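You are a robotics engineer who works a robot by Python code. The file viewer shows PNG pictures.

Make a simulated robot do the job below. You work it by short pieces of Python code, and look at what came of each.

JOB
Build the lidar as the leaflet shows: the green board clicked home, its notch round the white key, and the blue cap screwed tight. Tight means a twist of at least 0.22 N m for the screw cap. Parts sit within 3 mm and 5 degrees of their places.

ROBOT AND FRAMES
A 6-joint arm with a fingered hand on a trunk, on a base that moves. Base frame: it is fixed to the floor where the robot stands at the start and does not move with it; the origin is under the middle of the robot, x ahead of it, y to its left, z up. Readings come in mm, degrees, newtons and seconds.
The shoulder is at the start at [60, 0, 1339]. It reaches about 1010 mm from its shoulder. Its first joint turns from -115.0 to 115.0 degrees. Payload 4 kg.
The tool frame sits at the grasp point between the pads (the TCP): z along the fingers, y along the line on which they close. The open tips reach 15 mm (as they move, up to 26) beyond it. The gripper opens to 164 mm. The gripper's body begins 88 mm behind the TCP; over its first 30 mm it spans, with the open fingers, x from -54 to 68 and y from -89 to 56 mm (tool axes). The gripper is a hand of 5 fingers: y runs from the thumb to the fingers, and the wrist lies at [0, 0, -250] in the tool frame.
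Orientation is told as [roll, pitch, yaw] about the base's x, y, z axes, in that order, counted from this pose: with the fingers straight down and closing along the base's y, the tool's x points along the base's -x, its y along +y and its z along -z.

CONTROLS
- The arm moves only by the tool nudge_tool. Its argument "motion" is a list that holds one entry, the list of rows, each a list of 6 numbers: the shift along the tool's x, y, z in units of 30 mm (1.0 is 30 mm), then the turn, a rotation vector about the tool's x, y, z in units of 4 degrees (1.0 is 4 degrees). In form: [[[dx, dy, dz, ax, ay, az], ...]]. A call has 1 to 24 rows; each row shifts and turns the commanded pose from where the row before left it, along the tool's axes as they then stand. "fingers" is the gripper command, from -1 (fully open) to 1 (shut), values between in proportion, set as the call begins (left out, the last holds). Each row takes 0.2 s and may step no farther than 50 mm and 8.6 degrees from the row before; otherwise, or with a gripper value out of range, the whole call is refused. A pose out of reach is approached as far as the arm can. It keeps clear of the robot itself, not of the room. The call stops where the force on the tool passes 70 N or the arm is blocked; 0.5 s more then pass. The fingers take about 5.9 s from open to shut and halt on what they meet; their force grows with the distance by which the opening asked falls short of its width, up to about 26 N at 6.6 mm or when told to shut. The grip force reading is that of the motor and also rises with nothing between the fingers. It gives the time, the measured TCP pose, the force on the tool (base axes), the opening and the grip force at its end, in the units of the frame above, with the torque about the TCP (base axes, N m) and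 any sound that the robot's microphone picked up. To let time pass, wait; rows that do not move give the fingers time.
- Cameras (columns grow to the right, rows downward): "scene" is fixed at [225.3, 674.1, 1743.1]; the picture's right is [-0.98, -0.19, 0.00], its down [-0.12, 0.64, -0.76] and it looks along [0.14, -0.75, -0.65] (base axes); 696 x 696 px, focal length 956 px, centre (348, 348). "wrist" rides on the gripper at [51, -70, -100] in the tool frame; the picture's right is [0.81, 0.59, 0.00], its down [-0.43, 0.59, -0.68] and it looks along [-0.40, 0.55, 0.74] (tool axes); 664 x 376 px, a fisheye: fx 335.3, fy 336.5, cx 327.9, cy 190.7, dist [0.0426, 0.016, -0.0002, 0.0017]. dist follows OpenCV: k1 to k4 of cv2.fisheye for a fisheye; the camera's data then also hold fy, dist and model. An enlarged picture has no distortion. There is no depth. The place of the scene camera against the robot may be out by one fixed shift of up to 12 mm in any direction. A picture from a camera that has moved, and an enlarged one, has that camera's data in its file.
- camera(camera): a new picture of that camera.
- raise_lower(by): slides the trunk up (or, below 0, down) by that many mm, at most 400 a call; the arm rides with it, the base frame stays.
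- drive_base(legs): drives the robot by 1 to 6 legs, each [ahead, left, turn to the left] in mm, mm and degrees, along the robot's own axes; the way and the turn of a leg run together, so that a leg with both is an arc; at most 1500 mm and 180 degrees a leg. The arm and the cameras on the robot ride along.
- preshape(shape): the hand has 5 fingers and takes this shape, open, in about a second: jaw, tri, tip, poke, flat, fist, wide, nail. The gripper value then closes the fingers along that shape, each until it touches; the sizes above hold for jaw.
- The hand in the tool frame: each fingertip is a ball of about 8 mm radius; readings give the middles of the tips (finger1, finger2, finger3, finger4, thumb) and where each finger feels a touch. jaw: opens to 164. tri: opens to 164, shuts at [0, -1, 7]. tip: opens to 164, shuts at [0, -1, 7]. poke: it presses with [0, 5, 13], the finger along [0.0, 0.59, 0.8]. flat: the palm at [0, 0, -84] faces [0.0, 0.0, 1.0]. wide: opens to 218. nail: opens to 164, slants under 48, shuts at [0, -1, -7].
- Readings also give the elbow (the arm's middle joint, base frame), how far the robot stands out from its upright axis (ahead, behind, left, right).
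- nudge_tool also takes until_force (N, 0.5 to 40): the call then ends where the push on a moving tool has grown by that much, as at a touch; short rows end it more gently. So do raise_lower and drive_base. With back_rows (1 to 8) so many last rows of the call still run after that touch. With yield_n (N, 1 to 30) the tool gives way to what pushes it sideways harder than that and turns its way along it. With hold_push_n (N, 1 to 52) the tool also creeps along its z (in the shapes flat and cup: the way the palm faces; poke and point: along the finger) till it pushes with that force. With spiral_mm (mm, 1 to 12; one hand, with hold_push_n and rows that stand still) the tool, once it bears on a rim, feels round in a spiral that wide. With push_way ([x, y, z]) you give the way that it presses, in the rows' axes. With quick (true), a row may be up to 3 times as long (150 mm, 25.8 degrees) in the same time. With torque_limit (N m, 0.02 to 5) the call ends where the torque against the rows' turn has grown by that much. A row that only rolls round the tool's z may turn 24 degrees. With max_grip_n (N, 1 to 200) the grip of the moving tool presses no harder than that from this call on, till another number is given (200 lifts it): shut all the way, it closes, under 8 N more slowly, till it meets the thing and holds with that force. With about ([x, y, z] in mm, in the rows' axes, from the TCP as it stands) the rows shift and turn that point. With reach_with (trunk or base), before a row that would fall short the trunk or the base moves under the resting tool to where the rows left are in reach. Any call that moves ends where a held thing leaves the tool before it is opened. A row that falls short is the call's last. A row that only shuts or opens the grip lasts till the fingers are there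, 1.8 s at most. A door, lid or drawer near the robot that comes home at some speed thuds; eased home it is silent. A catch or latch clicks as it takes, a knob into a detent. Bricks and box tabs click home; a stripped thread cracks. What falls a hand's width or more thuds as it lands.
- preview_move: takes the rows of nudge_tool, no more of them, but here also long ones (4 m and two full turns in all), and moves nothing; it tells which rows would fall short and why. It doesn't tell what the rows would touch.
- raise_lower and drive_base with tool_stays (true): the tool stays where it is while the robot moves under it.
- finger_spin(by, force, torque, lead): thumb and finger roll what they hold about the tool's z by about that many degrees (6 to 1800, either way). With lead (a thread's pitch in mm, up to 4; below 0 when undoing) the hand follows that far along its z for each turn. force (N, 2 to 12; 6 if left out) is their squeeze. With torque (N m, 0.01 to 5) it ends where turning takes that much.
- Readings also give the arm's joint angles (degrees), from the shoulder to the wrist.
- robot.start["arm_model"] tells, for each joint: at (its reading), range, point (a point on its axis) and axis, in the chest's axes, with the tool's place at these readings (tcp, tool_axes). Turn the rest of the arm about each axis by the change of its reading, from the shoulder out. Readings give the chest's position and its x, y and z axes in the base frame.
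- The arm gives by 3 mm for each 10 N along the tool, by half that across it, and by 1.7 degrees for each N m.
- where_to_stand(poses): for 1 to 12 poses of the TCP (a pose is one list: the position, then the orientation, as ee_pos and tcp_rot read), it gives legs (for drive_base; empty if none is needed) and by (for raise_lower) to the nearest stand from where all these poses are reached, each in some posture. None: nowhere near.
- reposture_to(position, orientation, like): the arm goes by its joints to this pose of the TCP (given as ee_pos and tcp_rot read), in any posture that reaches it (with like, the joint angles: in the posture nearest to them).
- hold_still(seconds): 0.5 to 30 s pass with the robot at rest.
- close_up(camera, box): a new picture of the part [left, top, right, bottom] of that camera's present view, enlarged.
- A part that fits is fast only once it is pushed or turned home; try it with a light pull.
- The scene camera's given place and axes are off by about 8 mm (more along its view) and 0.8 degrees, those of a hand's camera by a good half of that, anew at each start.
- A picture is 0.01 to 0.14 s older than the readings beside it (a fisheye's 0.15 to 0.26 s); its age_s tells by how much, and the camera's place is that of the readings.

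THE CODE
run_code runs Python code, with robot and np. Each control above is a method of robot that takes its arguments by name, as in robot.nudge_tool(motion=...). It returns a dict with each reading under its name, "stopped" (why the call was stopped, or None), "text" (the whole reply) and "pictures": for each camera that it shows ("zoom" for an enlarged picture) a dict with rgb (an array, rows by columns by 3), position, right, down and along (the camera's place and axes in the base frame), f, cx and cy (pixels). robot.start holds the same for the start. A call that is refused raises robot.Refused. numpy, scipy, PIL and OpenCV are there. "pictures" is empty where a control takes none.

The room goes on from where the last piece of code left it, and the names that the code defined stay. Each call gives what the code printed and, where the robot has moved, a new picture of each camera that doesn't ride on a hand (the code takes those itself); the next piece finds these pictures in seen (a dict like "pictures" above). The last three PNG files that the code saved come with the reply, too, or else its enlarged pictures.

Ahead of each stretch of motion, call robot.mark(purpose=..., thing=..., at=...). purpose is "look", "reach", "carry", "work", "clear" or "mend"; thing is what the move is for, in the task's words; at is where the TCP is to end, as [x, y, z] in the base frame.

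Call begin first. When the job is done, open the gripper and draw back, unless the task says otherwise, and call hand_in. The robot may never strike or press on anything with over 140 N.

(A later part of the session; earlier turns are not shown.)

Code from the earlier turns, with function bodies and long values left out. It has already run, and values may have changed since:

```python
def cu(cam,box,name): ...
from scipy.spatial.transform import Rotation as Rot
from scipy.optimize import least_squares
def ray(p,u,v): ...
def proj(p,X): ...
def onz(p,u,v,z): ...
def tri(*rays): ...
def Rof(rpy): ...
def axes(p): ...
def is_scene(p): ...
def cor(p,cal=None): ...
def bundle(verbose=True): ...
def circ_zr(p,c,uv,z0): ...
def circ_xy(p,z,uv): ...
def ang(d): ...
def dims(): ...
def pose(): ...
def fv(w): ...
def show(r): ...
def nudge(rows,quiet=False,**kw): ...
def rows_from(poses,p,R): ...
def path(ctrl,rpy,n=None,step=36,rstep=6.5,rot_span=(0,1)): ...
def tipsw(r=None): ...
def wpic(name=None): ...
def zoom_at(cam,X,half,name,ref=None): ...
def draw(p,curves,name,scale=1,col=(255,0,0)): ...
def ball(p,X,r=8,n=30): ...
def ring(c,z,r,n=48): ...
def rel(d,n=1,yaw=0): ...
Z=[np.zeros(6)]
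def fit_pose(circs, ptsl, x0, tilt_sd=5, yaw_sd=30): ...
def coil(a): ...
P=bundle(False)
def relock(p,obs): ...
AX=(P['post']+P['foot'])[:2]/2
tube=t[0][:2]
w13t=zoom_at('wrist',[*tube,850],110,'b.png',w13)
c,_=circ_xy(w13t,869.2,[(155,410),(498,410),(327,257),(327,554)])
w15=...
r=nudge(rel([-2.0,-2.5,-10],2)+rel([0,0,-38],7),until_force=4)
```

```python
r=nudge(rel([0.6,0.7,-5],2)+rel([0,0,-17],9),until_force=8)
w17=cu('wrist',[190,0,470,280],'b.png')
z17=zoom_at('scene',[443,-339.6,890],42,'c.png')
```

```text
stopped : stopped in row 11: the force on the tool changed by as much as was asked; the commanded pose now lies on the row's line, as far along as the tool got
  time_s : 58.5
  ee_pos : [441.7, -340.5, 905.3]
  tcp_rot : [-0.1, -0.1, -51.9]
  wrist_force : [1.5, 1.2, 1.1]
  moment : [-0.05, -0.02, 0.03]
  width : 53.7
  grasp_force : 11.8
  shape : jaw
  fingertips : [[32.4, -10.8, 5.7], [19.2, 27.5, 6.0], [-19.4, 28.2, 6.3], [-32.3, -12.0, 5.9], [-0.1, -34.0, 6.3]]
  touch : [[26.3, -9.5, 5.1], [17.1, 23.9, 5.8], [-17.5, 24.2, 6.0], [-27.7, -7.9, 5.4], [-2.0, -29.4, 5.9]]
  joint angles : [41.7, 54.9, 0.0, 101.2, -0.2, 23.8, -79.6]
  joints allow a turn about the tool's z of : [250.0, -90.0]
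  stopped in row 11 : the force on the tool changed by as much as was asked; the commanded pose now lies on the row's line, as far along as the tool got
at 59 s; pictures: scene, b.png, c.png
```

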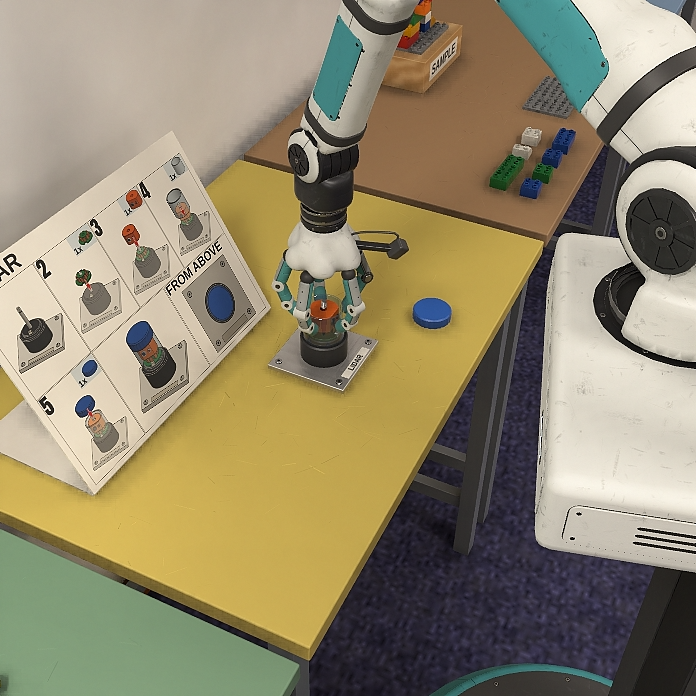

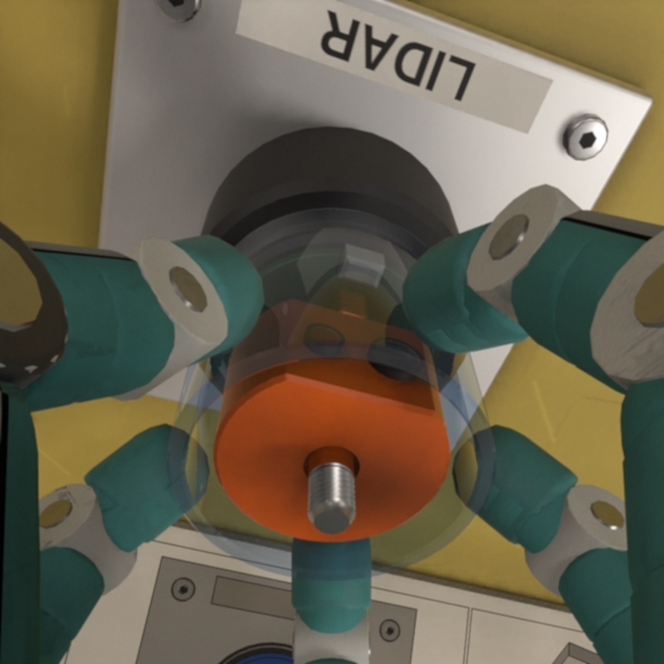

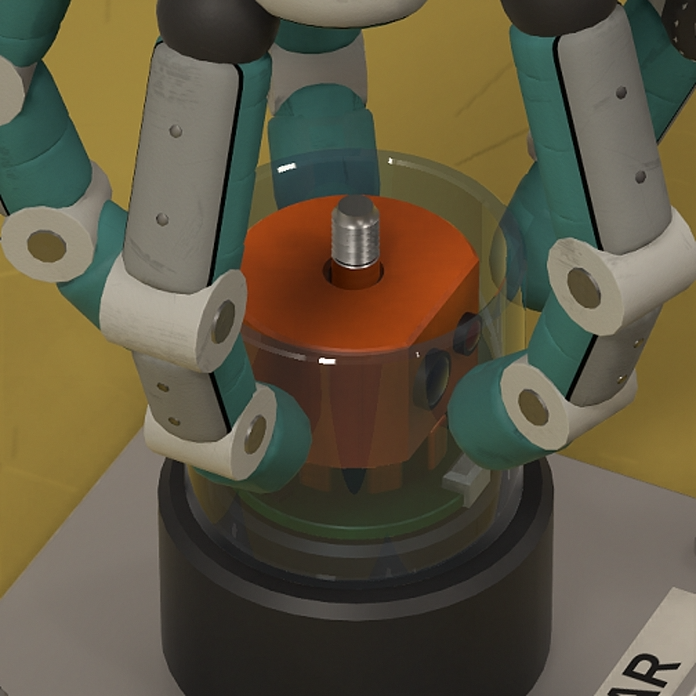

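```python
tz=circ_zr(z17,P['post'],[(355,149),(355,364),(526,256)],910);print('tube top',tz)
assert abs(tz[0][0]-910.8)<1.5
robot.mark(purpose='clear',thing='clear tube',at=[440,-342,946])
r=nudge(rel([0,0,0.4],2)+rel([0,0,5])+rel([0,0,16])+rel([-2,-2,20]),fingers=fv(78),quiet=True);print(r['ee_pos'],r['width'],r['stopped'],r.get('heard'))
c=P['cap']
robot.mark(purpose='reach',thing='blue cap',at=[c[0],c[1],836.5])
rows=path([[410,-368,968],[c[0],c[1],965],[c[0],c[1],876]],[0,0,-10],n=10)
print(len(rows),robot.preview_move(motion=[[list(map(float,x)) for x in rows]])['text'])
r=nudge(rows)
w18=wpic()
w18c=zoom_at('wrist',c,100,'b.png',w18)
draw(w18c,[ring(c,c[2],27.1)],'b.png')
z18=zoom_at('scene',[443,-339.6,890],42,'c.png')
z18c=zoom_at('scene',c+[0,0,15],50,'a.png');draw(z18c,[ring(c,c[2],27.1)],'a.png')
```

```text
tube top (array([910.79,  28.7 ]), array([-0., -0.,  0.]))
[440.2, -341.3, 944.5] 77.6 None None
10 every row is in reach
fingertips at the last pose, as now bent (base frame): [[254.0, -470.0, 869.0], [281.0, -421.0, 870.0], [335.0, -431.0, 870.0], [343.0, -486.0, 869.0], [293.0, -510.0, 869.0]]
  time_s : 63.5
  ee_pos : [300.2, -463.1, 875.6]
  tcp_rot : [0.1, 0.0, -9.7]
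  wrist_force : [0.0, 0.8, 0.5]
  moment : [-0.01, -0.03, 0.01]
  width : 77.6
  grasp_force : 0.0
  shape : jaw
  fingertips : [[44.8, -15.2, 6.8], [26.6, 38.5, 6.8], [-28.3, 37.9, 5.9], [-44.4, -15.3, 7.2], [0.1, -46.7, 6.9]]
  joint angles : [62.6, 59.6, 0.0, 97.0, 0.2, 23.3, -143.0]
  joints allow a turn about the tool's z of : [310.0, -30.0]
at 63 s; pictures: scene, b.png, c.png, a.png
```

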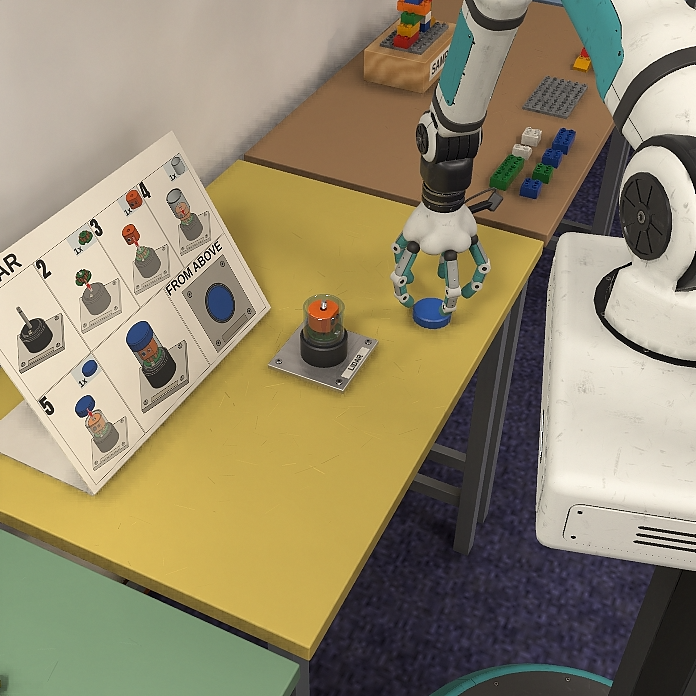

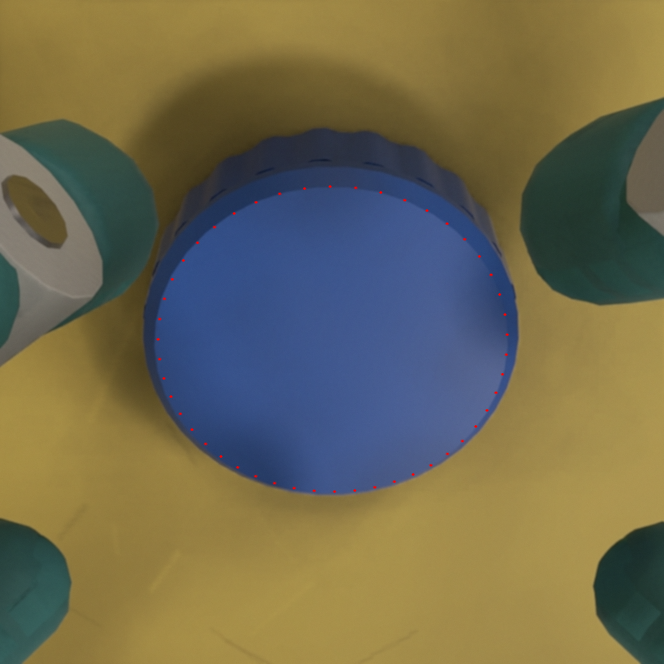

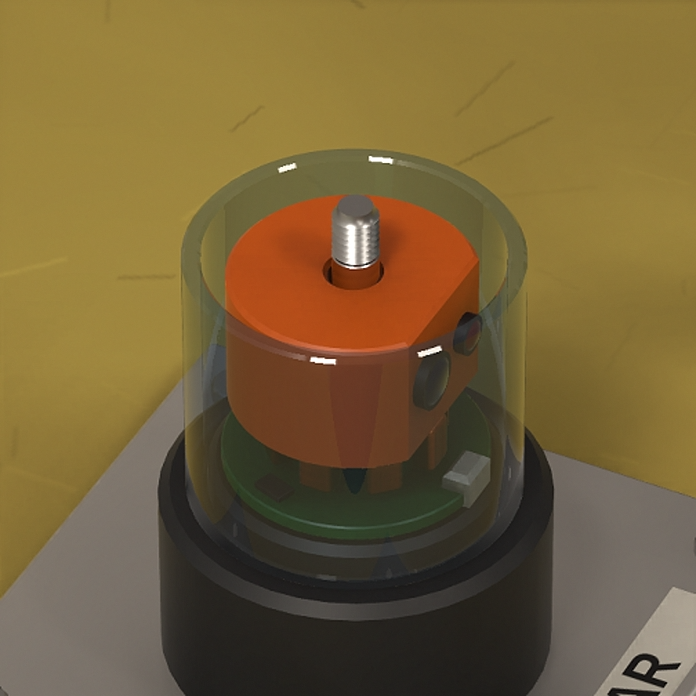

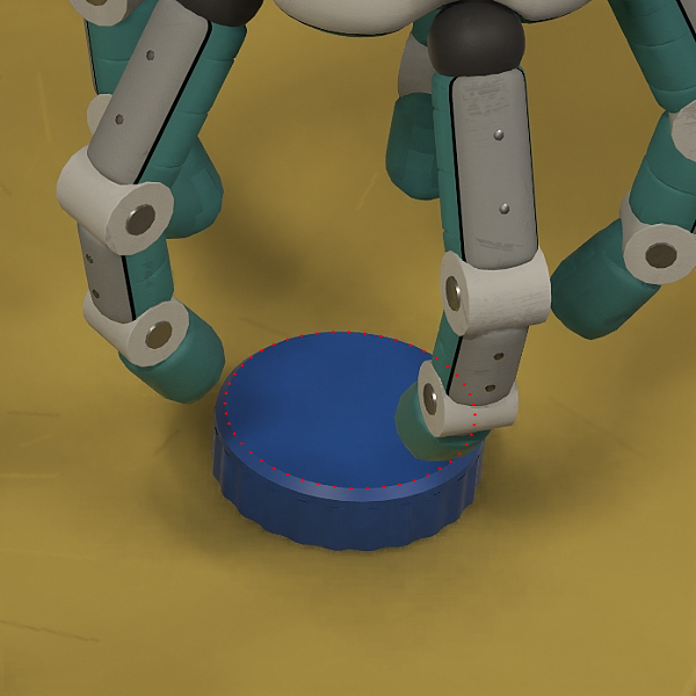

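```python
r=nudge(rel([0.9,1.0,-33],5)+rel([0,0,-6.6],3),fingers=fv(70),until_force=3)
w19=zoom_at('wrist',c,130,'b.png');draw(w19,[ring(c,c[2],27.1)],'b.png')
z19=zoom_at('scene',c+[0,0,5],50,'c.png')
print(tipsw())
```

```text
time_s : 65.7
  ee_pos : [303.4, -462.3, 835.8]
  tcp_rot : [0.0, 0.0, -9.8]
  wrist_force : [0.3, 0.3, -0.3]
  moment : [0.03, 0.0, 0.02]
  width : 70.3
  grasp_force : 0.1
  shape : jaw
  fingertips : [[40.9, -14.2, 6.3], [25.6, 35.0, 7.4], [-24.6, 34.4, 5.0], [-41.0, -13.3, 6.9], [0.5, -43.4, 6.3]]
  joint angles : [62.4, 65.4, 0.0, 93.2, 0.1, 21.3, -142.6]
  joints allow a turn about the tool's z of : [310.0, -30.0]
[[ 260.68 -469.33  829.5 ]
 [ 284.13 -423.45  828.4 ]
 [ 333.5  -432.59  830.8 ]
 [ 341.54 -482.38  828.9 ]
 [ 295.52 -504.98  829.5 ]]
at 66 s; pictures: scene, b.png, c.png
```

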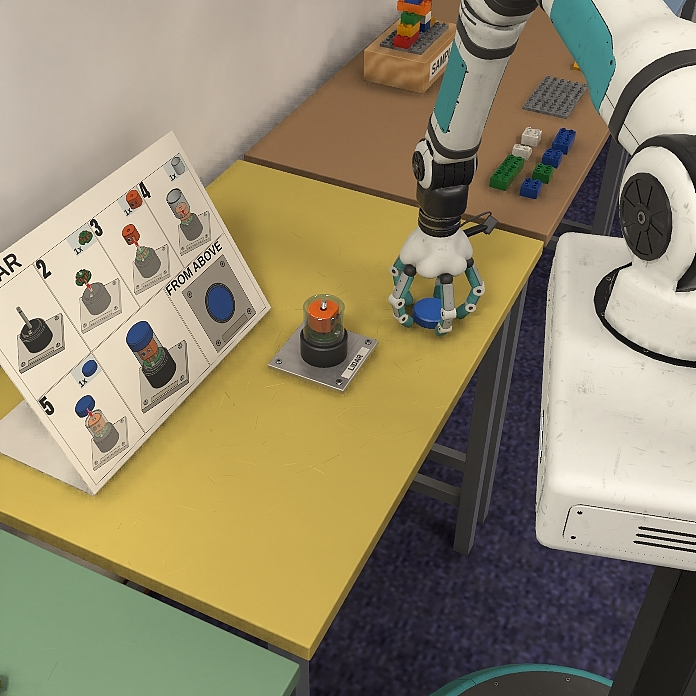

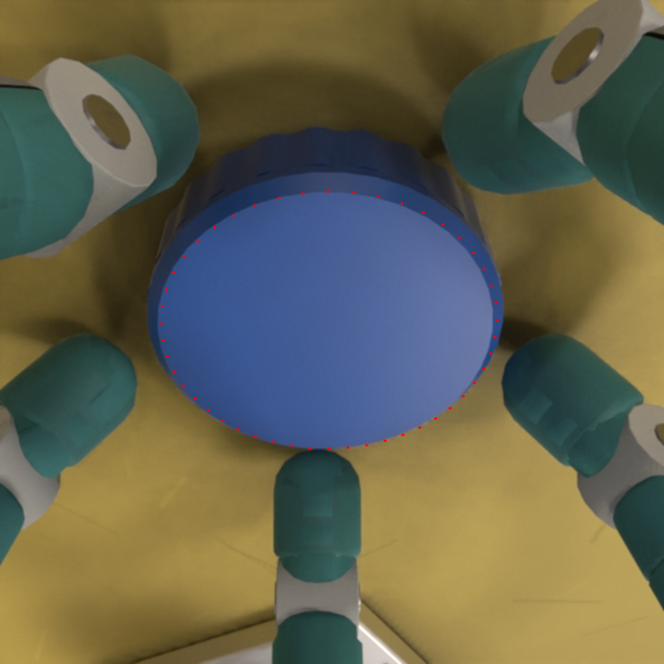

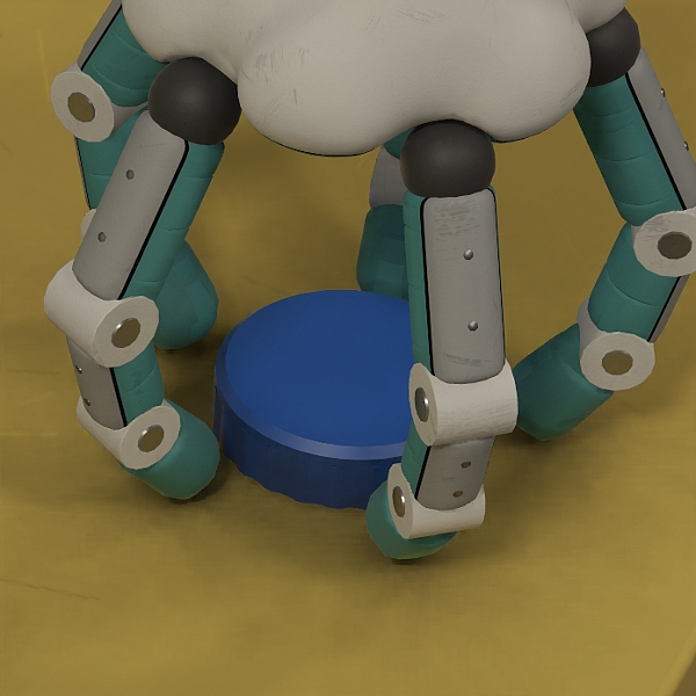

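```python
r=nudge(rel([-0.7,0.2,0])+Z*4,fingers=1,max_grip_n=22)
print(np.linalg.norm(np.array(r['fingertips'])[:,:2],axis=1))
w20=cu('wrist',[190,0,470,280],'a.png')
if 50<r['width']<61 and r['grasp_force']>7:
    robot.mark(purpose='carry',thing='blue cap',at=[443,-340.3,931])
    p,R=pose()
    r=nudge(path([[p[0],p[1],950],[350,-420,980],[442.3,-341,985],[442.3,-341,946]],[0,0,33],step=30))
    w21=cu('wrist',[190,0,470,280],'b.png')
    z21=zoom_at('scene',[443,-339.6,915],50,'c.png')
```

```text
time_s : 68.1
  ee_pos : [302.9, -462.4, 835.7]
  tcp_rot : [0.0, 0.0, -9.8]
  wrist_force : [-0.5, -0.1, -0.2]
  mean force : [0.09, -0.04, 0.03]
  moment : [-0.02, -0.01, 0.02]
  width : 54.7
  grasp_force : 21.6
  shape : jaw
  fingertips : [[34.6, -10.4, 5.6], [21.4, 27.7, 6.2], [-20.2, 27.6, 4.9], [-30.4, -8.9, 5.5], [-0.9, -33.2, 6.5]]
  touch : [[29.5, -9.1, 4.8], [18.4, 24.6, 5.6], [-15.9, 23.8, 5.3], [-26.1, -7.7, 5.0], [0.5, -27.2, 4.9]]
  joint angles : [62.4, 65.4, 0.0, 93.3, 0.1, 21.2, -142.6]
  joints allow a turn about the tool's z of : [310.0, -30.0]
[36.13 35.   34.2  31.68 33.21]
  time_s : 70.9
  ee_pos : [439.9, -341.4, 946.5]
  tcp_rot : [0.1, -0.3, 32.8]
  wrist_force : [0.0, 0.2, -1.2]
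  moment : [0.01, -0.01, -0.02]
  width : 54.2
  grasp_force : 22.4
  shape : jaw
  fingertips : [[34.6, -10.4, 5.6], [21.4, 27.7, 6.2], [-18.9, 26.5, 4.7], [-30.4, -8.9, 5.5], [-0.1, -32.0, 6.2]]
  touch : [[28.4, -9.0, 5.2], [17.2, 25.2, 4.8], [-15.9, 24.3, 6.0], [-25.8, -6.6, 5.1], [0.6, -27.7, 5.6]]
  joint angles : [42.0, 49.0, 0.0, 103.9, 0.8, 27.0, -165.5]
  joints allow a turn about the tool's z of : [330.0, 0.0]
at 71 s; pictures: scene, a.png, b.png, c.png
```

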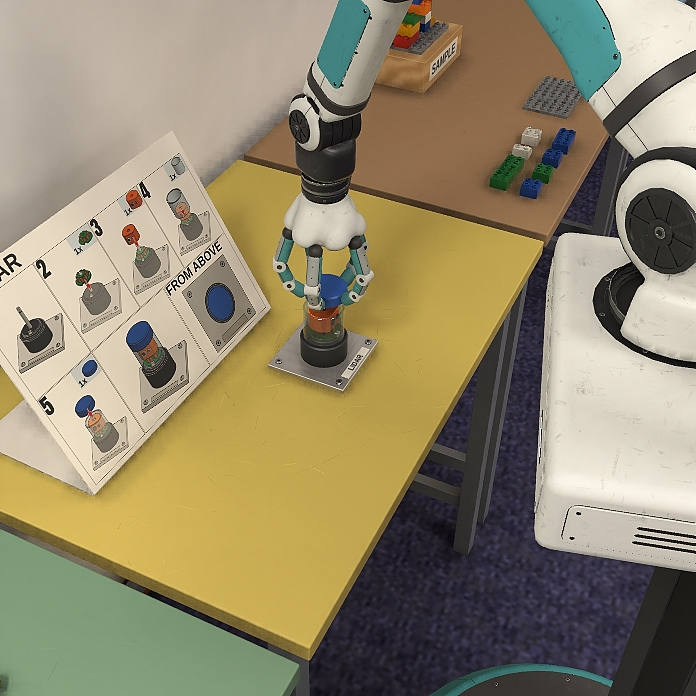

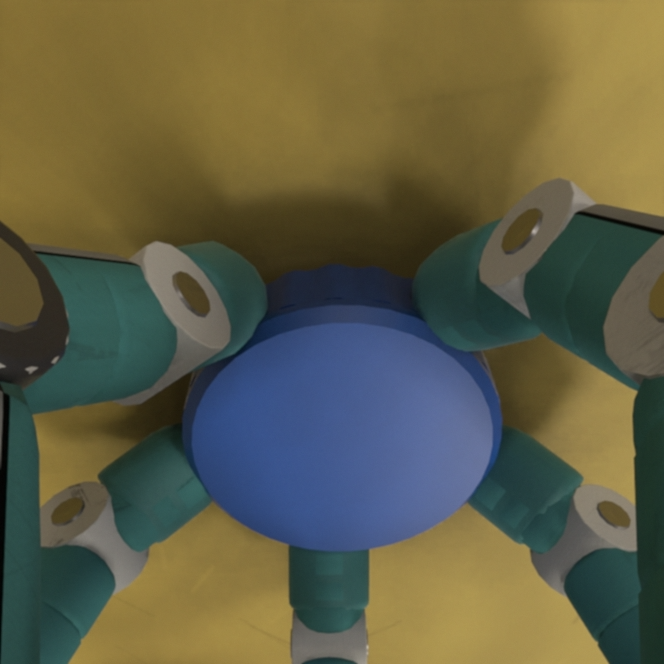

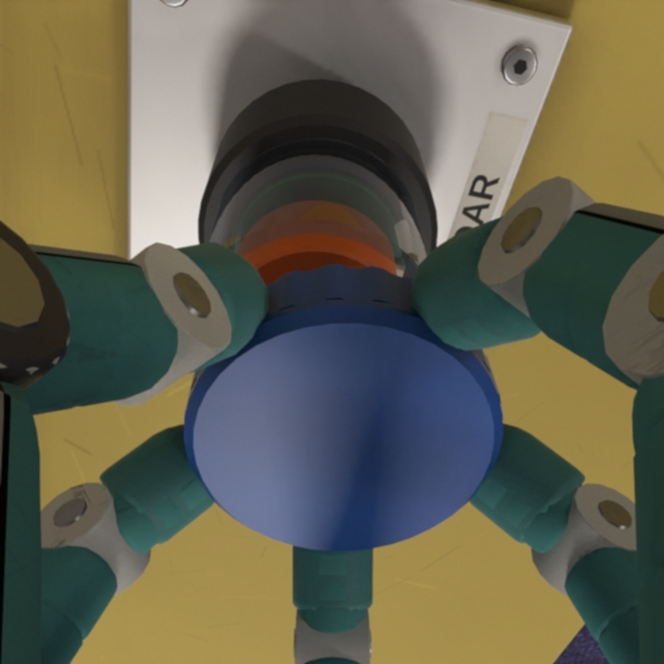

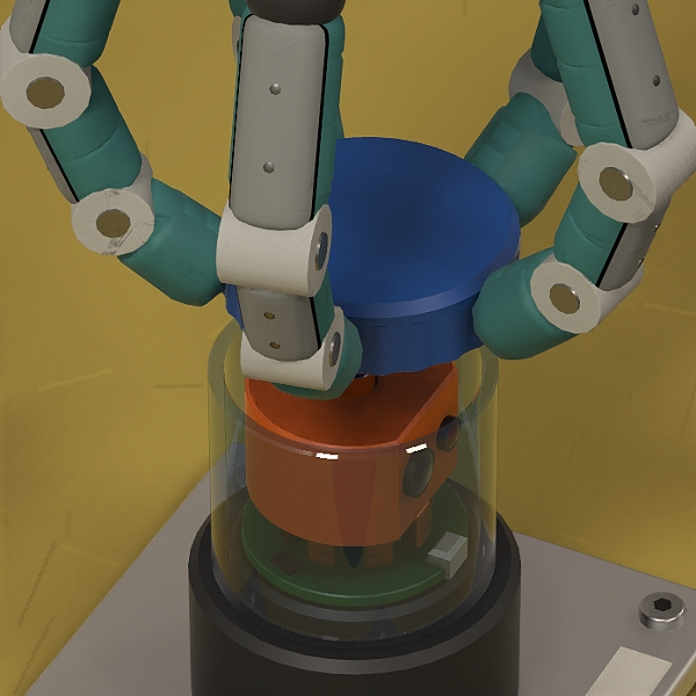

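```python
def fit_circle(sets,x0):
    def f(x):
        res=[]
        for q,dz,r,uv in sets:
            for u,v in uv: res.append(np.linalg.norm(onz(q,u,v,x[2]+dz)[:2]-x[:2])-r)
        return res
    so=least_squares(f,x0);return so.x,np.abs(so.fun).max()
p,R=pose()
q=relock(w21,[(P['A'],(520.5,66))])
wt=[(193,425),(494,428),(343,323),(343,550)];st=[(375,137),(375,305),(511,221)]
for qq in (cor(w21),q):
    X,e=fit_circle([(qq,0,27.1,wt),(qq,-1.85,29.3,[(184,425),(503,428),(343,305)]),(cor(z21),0,27.1,st[:2]),(cor(z21),-1.85,29.3,[(521,228),(375,318)])],[440,-341,945])
    B,e2=fit_circle([(qq,0,33.9,[(199,228),(437,228),(318,137)]),(cor(z21),0,33.9,[(189,565),(521,565),(355,671)])],[443,-340,859])
    Tt,e3=fit_circle([(qq,0,28.85,[(318,155)]),(qq,49.2,28.85,[(318,238)]),(cor(z21),49.2,28.85,[(207,370),(499,370),(353,460)])],[443,-340,861])
    print('cap',X,e,'tool',R.T@(X-p),'base',B,e2,'tube',Tt,e3)
ft=np.array(r['fingertips'])[:,:2]
print(least_squares(lambda x:np.linalg.norm(ft-x[:2],axis=1)-x[2],[0,0,33]).x)
print('on table, tool',Rof([0,0,-9.8]).T@(np.array([*circ_xy(w20,834.4,[(191,425),(493,428),(342,322),(342,551)])[0][:2],834.4])-[302.9,-462.4,835.7]))
```

```text
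relock [-2.85 -0.44  0.59 -0.03  0.33  0.09] 4.075994821746651
cap [ 440.47 -339.85  948.52] 1.0810840323265616 tool [-1.33  1.   -2.01] base [ 444.27 -335.48  864.04] 2.6669244096731006 tube [ 442.31 -336.32  864.57] 0.45423478152482133
cap [ 437.64 -340.02  948.81] 1.733714967120001 tool [ 1.14  2.39 -2.31] base [ 442.35 -335.44  864.29] 0.6581747856368665 tube [ 442.36 -336.52  864.41] 0.442346248707004
[ 2.27  0.66 33.5 ]
on table, tool [-1.12  5.58  1.3 ]
at 71 s; pictures: none, as the robot has not moved
```

```python
for w,pp,yw in((w20,[302.9,-462.4,835.7],[0,0,-9.8]),(w21,p,r['tcp_rot'])):
    Rr=Rof(yw);print(Rr.T@(w['position']-pp),Rr.T@w['along'],w['f'],w['cx'],w['cy'])
w22=cu('wrist',[190,0,470,280],'b.png');print(w22['position'],w21['position'],R.T@(w22['position']-p),w22['f'],w22['cx'],w22['cy'])
z22=zoom_at('scene',[443,-339.6,915],50,'c.png')
cc=p+R@np.array([2.27,0.66,1.3])
curves=[ring(AX,859.4,33.9),ring(AX,827.2,33.9),ring(AX,861.5,28.85),ring(AX,910.7,28.85),ring(cc,cc[2],27.1),np.array([P['A'],P['D']])]
draw(w22,curves,'b.png',2);draw(z22,curves,'c.png',2)
```

```text
[  50.57  -69.12 -101.7 ] [-0.4   0.55  0.73] 681.4 326.2 460.0
[  47.43  -71.11 -101.27] [-0.4   0.55  0.74] 681.4 326.2 460.0
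[ 438.2 -427.3 1047.4] [ 438.2 -427.3 1047.4] [  47.43  -71.11 -101.27] 681.4 326.2 460.0
at 71 s; pictures: b.png, c.png
```

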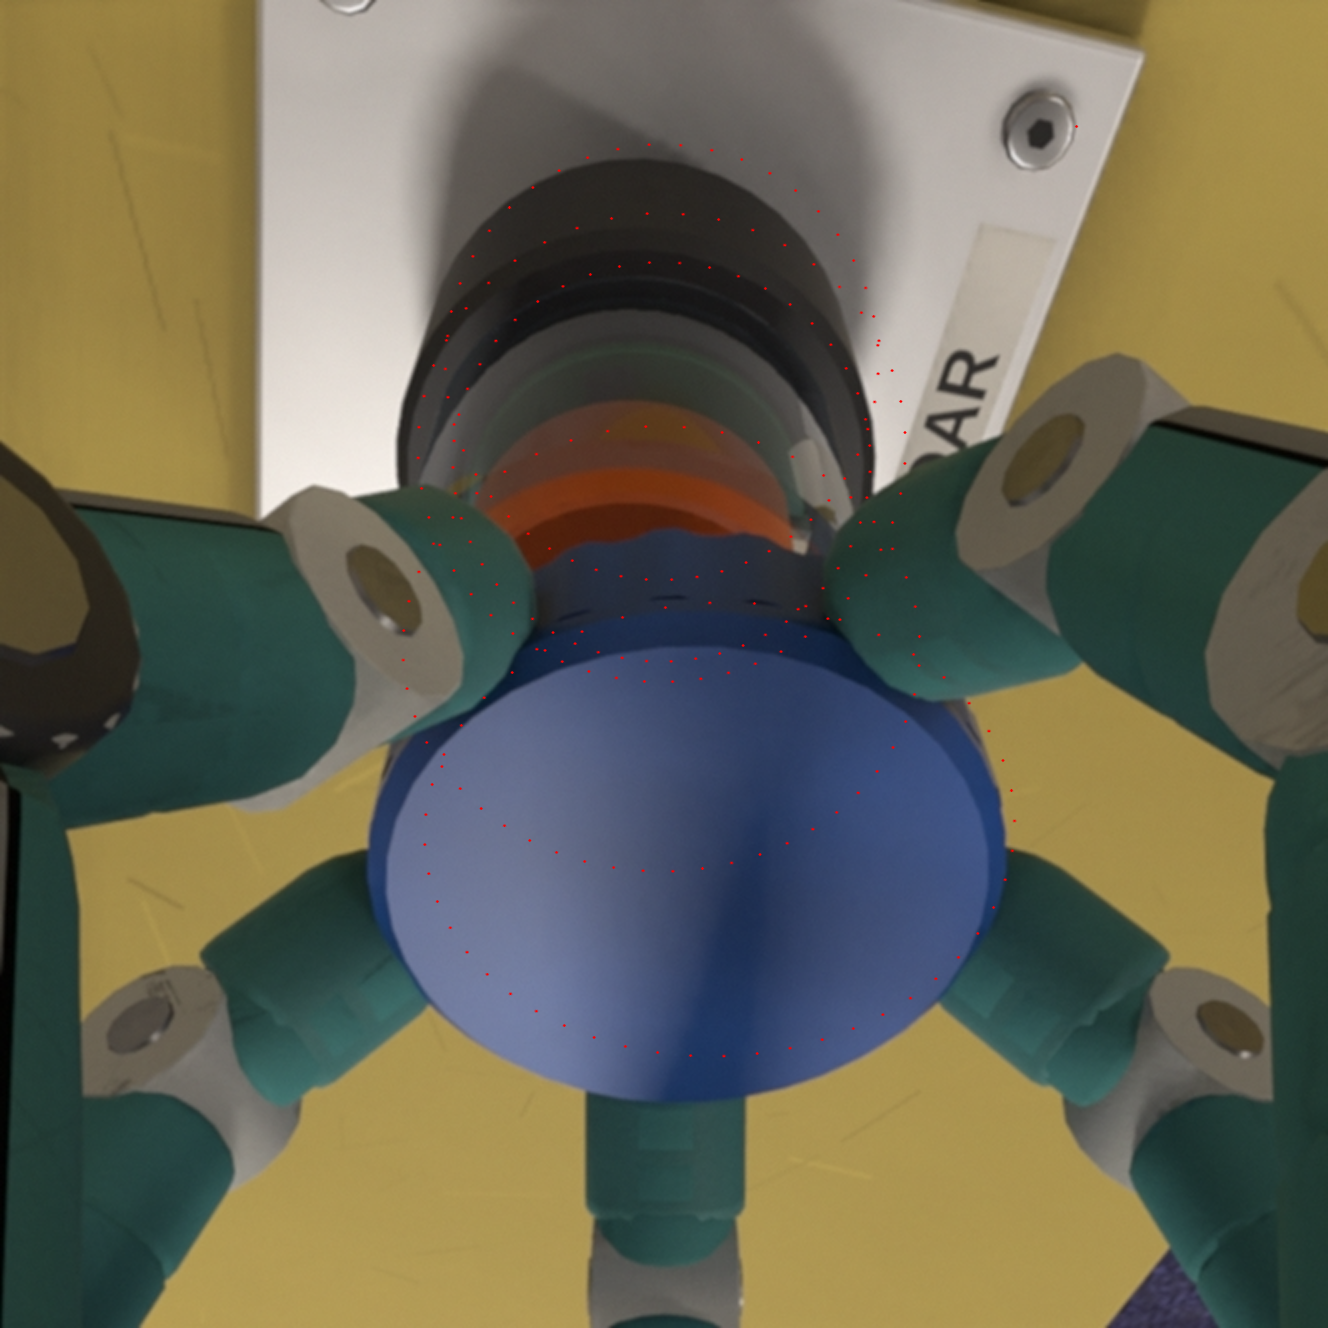

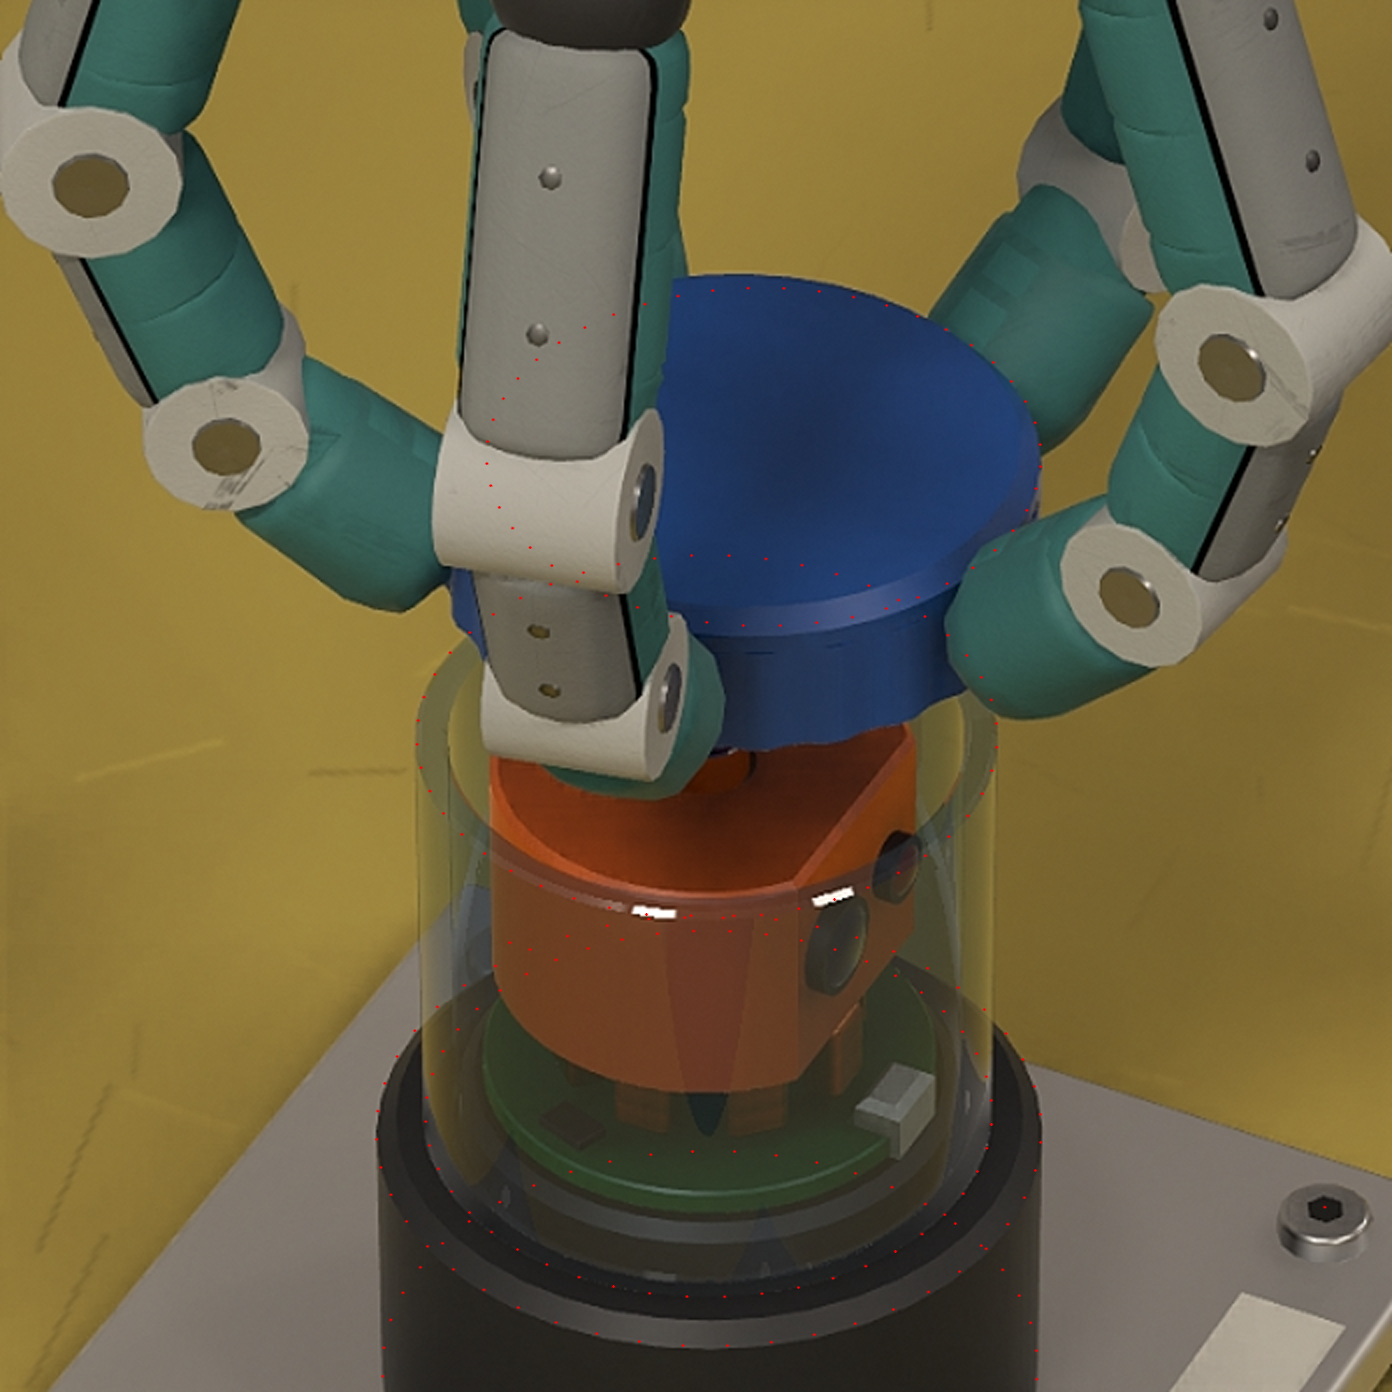

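```python
def relock2(p,ptsl,circs,sp=2.5):
    q=cor(p)
    def mk(x):
        d=dict(q);d['position']=q['position']+x[:3];M=Rot.from_rotvec(np.radians(x[3:])).as_matrix()
        for k in('right','down','along'): d[k]=M@q[k]
        return d
    def f(x):
        d=mk(x)
        res=[x[:3]/sp,x[3:]/0.2]+[(proj(d,X)[0]-uv)/1.0 for X,uv in ptsl]
        for z,r_,uv in circs: res.append([(np.linalg.norm(onz(d,u,v,z)[:2]-AX)-r_)/0.3 for u,v in uv])
        return np.concatenate(res)
    so=least_squares(f,np.zeros(6));print('relock',so.x,so.fun[6:]);return mk(so.x)
q=relock2(w22,[(P['A'],(520.5,66))],[(827.2,33.8,[(320,79)]),(859.4,33.9,[(199,225),(437,228),(318,114)]),(861.5,28.85,[(318,139)]),(910.7,25.7,[(318,234)]),(881.3,21.45,[(316,201)])])
print('cam',q['position'])
for nm,sets in (('both',[(q,0,27.1,wt),(q,-1.85,29.3,[(184,425),(503,428),(343,305)]),(cor(z21),0,27.1,st[:2]),(cor(z21),-1.85,29.3,[(521,228),(375,318)])]),('wrist',[(q,0,27.1,wt),(q,-1.85,29.3,[(184,425),(503,428),(343,305)])])):
    print(nm,fit_circle(sets,[440,-341,945]))
# in tool frame, nominal mount
def toolcam(w):
    d=dict(w);d['position']=np.array([50.7,-69.8,-100.]);d['right']=np.array([.809,.588,0]);d['down']=np.array([-.434,.595,-.677]);d['along']=np.array([-.397,.548,.736]);return cor(d)
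tq=toolcam(w22)
print('cap in tool',fit_circle([(tq,0,27.1,wt),(tq,1.85,29.3,[(184,425),(503,428),(343,305)])],[0,0,0]))
for z in(-2,-1,0,1.3):
    Q=np.array([onz(tq,u,v,z)[:2] for u,v in wt]);print(z,least_squares(lambda x:np.linalg.norm(Q-x[:2],axis=1)-x[2],[0,0,27]).x)
tq=toolcam(w15);print('tube in tool',fit_circle([(tq,0,28.85,[(169,460),(497,460),(333,343),(333,578)]),(tq,49.2,28.85,[(333,207)])],[0,0,-7]))
```

```text
relock [-3.67 -2.37  1.77  0.15  0.2  -0.37] [ 0.47  2.32  0.02 -1.07 -0.75 -0.23 -1.    0.96 -2.33]
cam [ 434.86 -426.88 1043.44]
both (array([ 437.7 , -340.36,  948.67]), np.float64(1.7298585910770505))
wrist (array([ 437.27, -343.22,  952.07]), np.float64(0.38788091639670697))
cap in tool (array([ 2.34,  1.21, -1.92]), np.float64(0.30011898206081966))
-2 [ 2.36  1.12 27.21]
-1 [ 1.85  1.87 27.5 ]
0 [ 1.35  2.61 27.8 ]
1.3 [ 0.69  3.58 28.18]
tube in tool (array([-0.18,  1.5 , -6.75]), np.float64(0.43103305311298))
at 71 s; pictures: none, as the robot has not moved
```

```python
r=nudge(rel([3.6,0.4,-8],2)+Z*2)
w23=cu('wrist',[190,0,470,280],'b.png')
z23=zoom_at('scene',[443,-339.6,925],36,'c.png')
p,R=pose();print(R.T@(w23['position']-p))
CT=np.array([2.3,0.6,-1.6]);cc=p+R@CT;print(cc,AX)
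curves=[ring(AX,859.4,33.9),ring(AX,827.2,33.9),ring(AX,910.7,28.85),ring(AX,cc[2],27.1),np.array([P['A'],P['D']])]
draw(w23,curves,'b.png',2);draw(z23,curves,'c.png',2)
```

```text
time_s : 71.8
  ee_pos : [444.9, -341.1, 939.6]
  tcp_rot : [0.0, -0.3, 32.8]
  wrist_force : [-0.3, -0.8, -0.1]
  mean force : [0.03, -0.16, -0.42]
  moment : [0.03, 0.0, -0.03]
  width : 54.2
  grasp_force : 22.0
  shape : jaw
  fingertips : [[34.6, -10.4, 5.6], [21.5, 28.4, 5.7], [-20.0, 27.5, 4.6], [-30.4, -8.9, 5.5], [-0.1, -32.0, 6.2]]
  touch : [[29.1, -9.0, 4.7], [18.8, 24.2, 5.1], [-15.8, 24.6, 4.7], [-26.5, -7.4, 5.1], [0.6, -28.0, 4.9]]
  joint angles : [41.8, 50.3, 0.0, 103.0, 0.9, 26.7, -165.3]
  joints allow a turn about the tool's z of : [330.0, 0.0]
[ 49.85 -69.85 -98.96]
[ 442.63 -341.85  941.19] [ 443.06 -340.29]
at 72 s; pictures: scene, b.png, c.png
```

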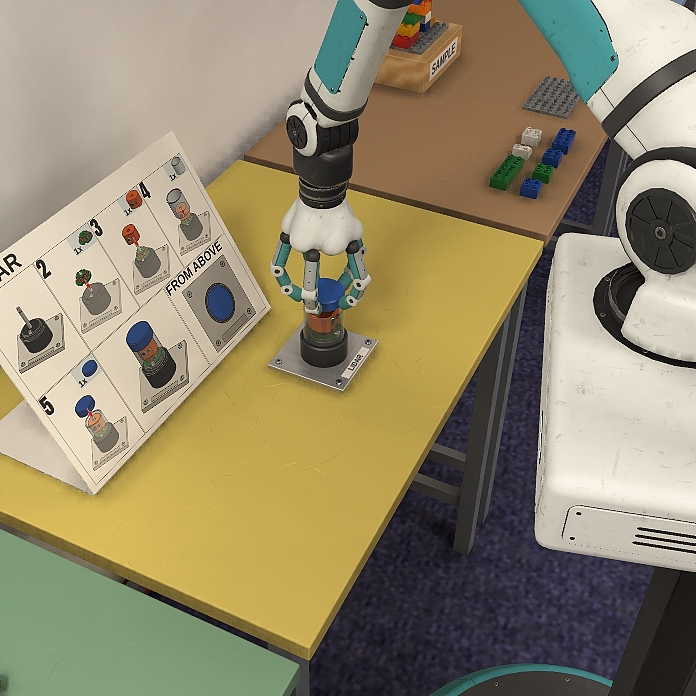

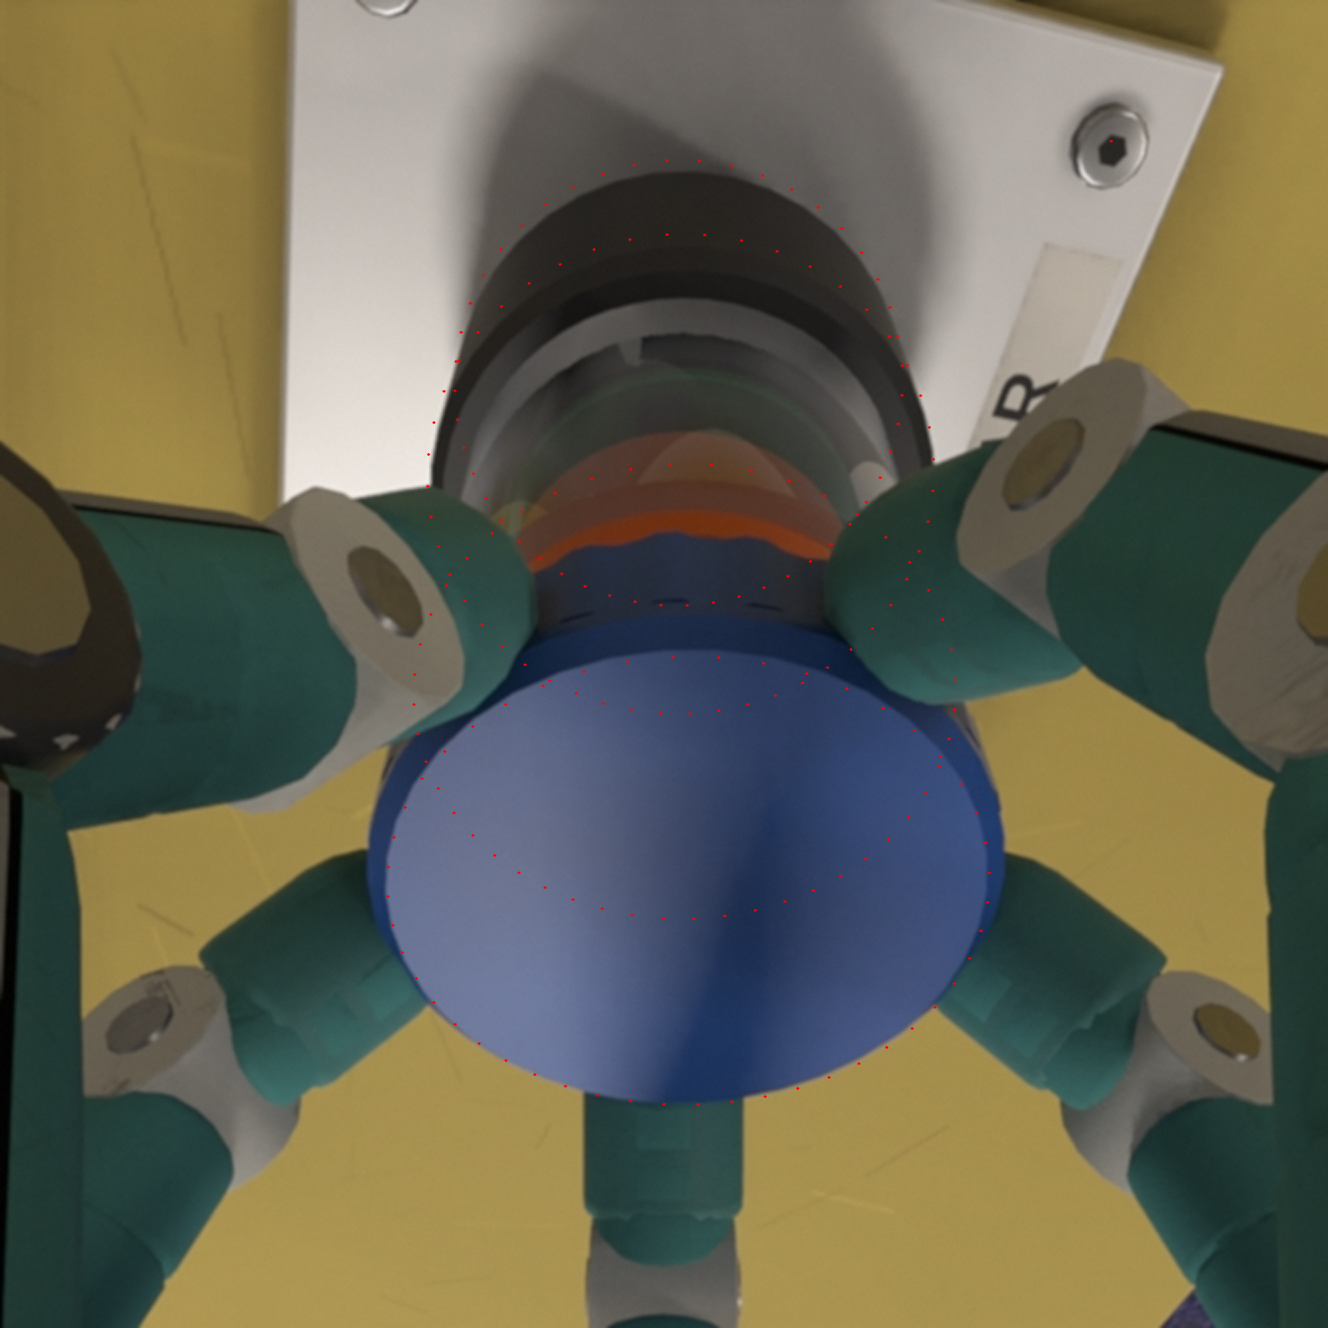

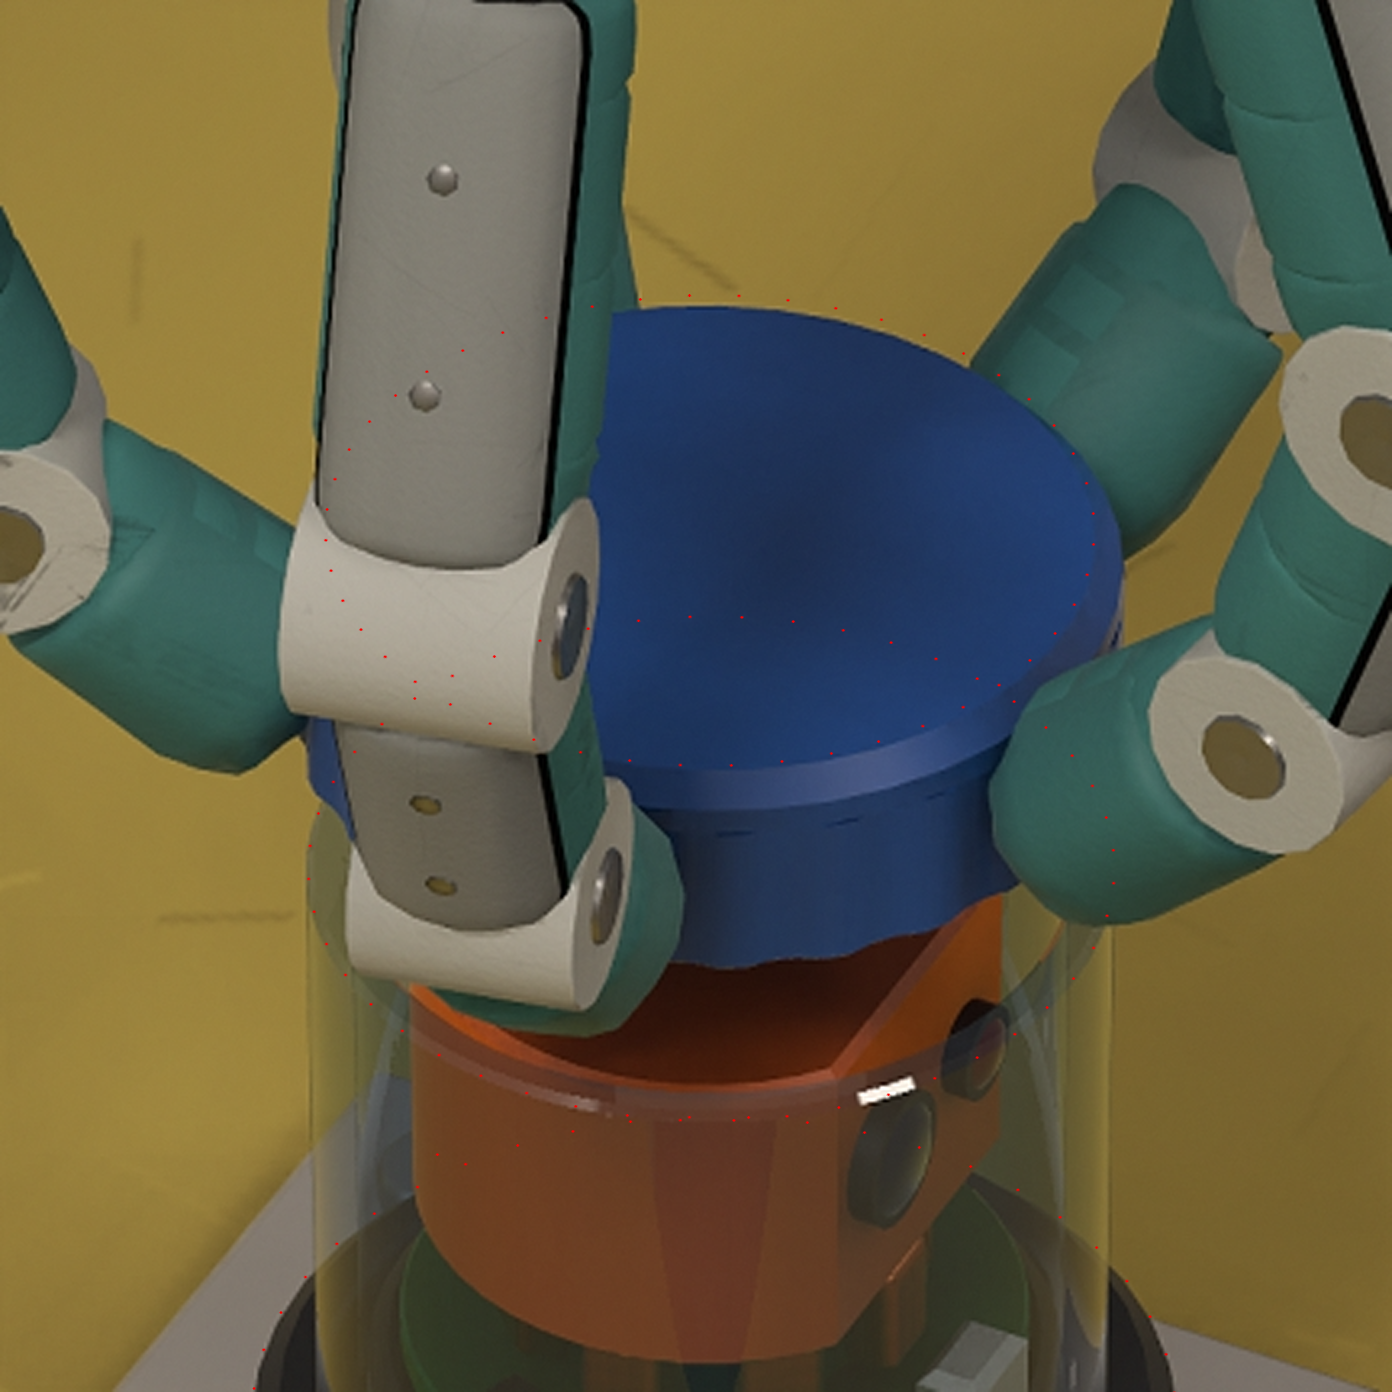

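```python
r=nudge(rel([0.1,0.6,-2])+rel([0,0,-15],10),until_force=5)
w24=cu('wrist',[190,0,470,280],'b.png')
z24=zoom_at('scene',[443,-339.6,925],36,'c.png')
p,R=pose();cc=p+R@CT;print(cc)
draw(z24,[ring(AX,910.7,28.85),ring(AX,cc[2],27.1)],'c.png')
```

```text
stopped : stopped in row 9: the force on the tool changed by as much as was asked; the commanded pose now lies on the row's line, as far along as the tool got
  time_s : 74.1
  ee_pos : [443.3, -340.9, 930.4]
  tcp_rot : [0.1, -0.1, 32.8]
  wrist_force : [-0.6, -1.1, 0.5]
  moment : [-0.08, 0.02, 0.01]
  width : 54.6
  grasp_force : 21.5
  shape : jaw
  fingertips : [[33.6, -9.3, 5.0], [19.3, 28.8, 6.2], [-20.0, 27.9, 5.6], [-29.7, -7.3, 6.4], [-0.1, -32.0, 6.2]]
  touch : [[29.2, -8.1, 5.2], [17.5, 24.9, 4.3], [-16.0, 25.0, 4.9], [-26.4, -7.0, 5.4], [1.3, -28.4, 5.0]]
  joint angles : [41.6, 51.5, 0.0, 102.5, 0.3, 26.0, -164.8]
  joints allow a turn about the tool's z of : [330.0, 0.0]
  stopped in row 9 : the force on the tool changed by as much as was asked; the commanded pose now lies on the row's line, as far along as the tool got
[ 441.04 -341.65  932.  ]
at 74 s; pictures: scene, b.png, c.png
```

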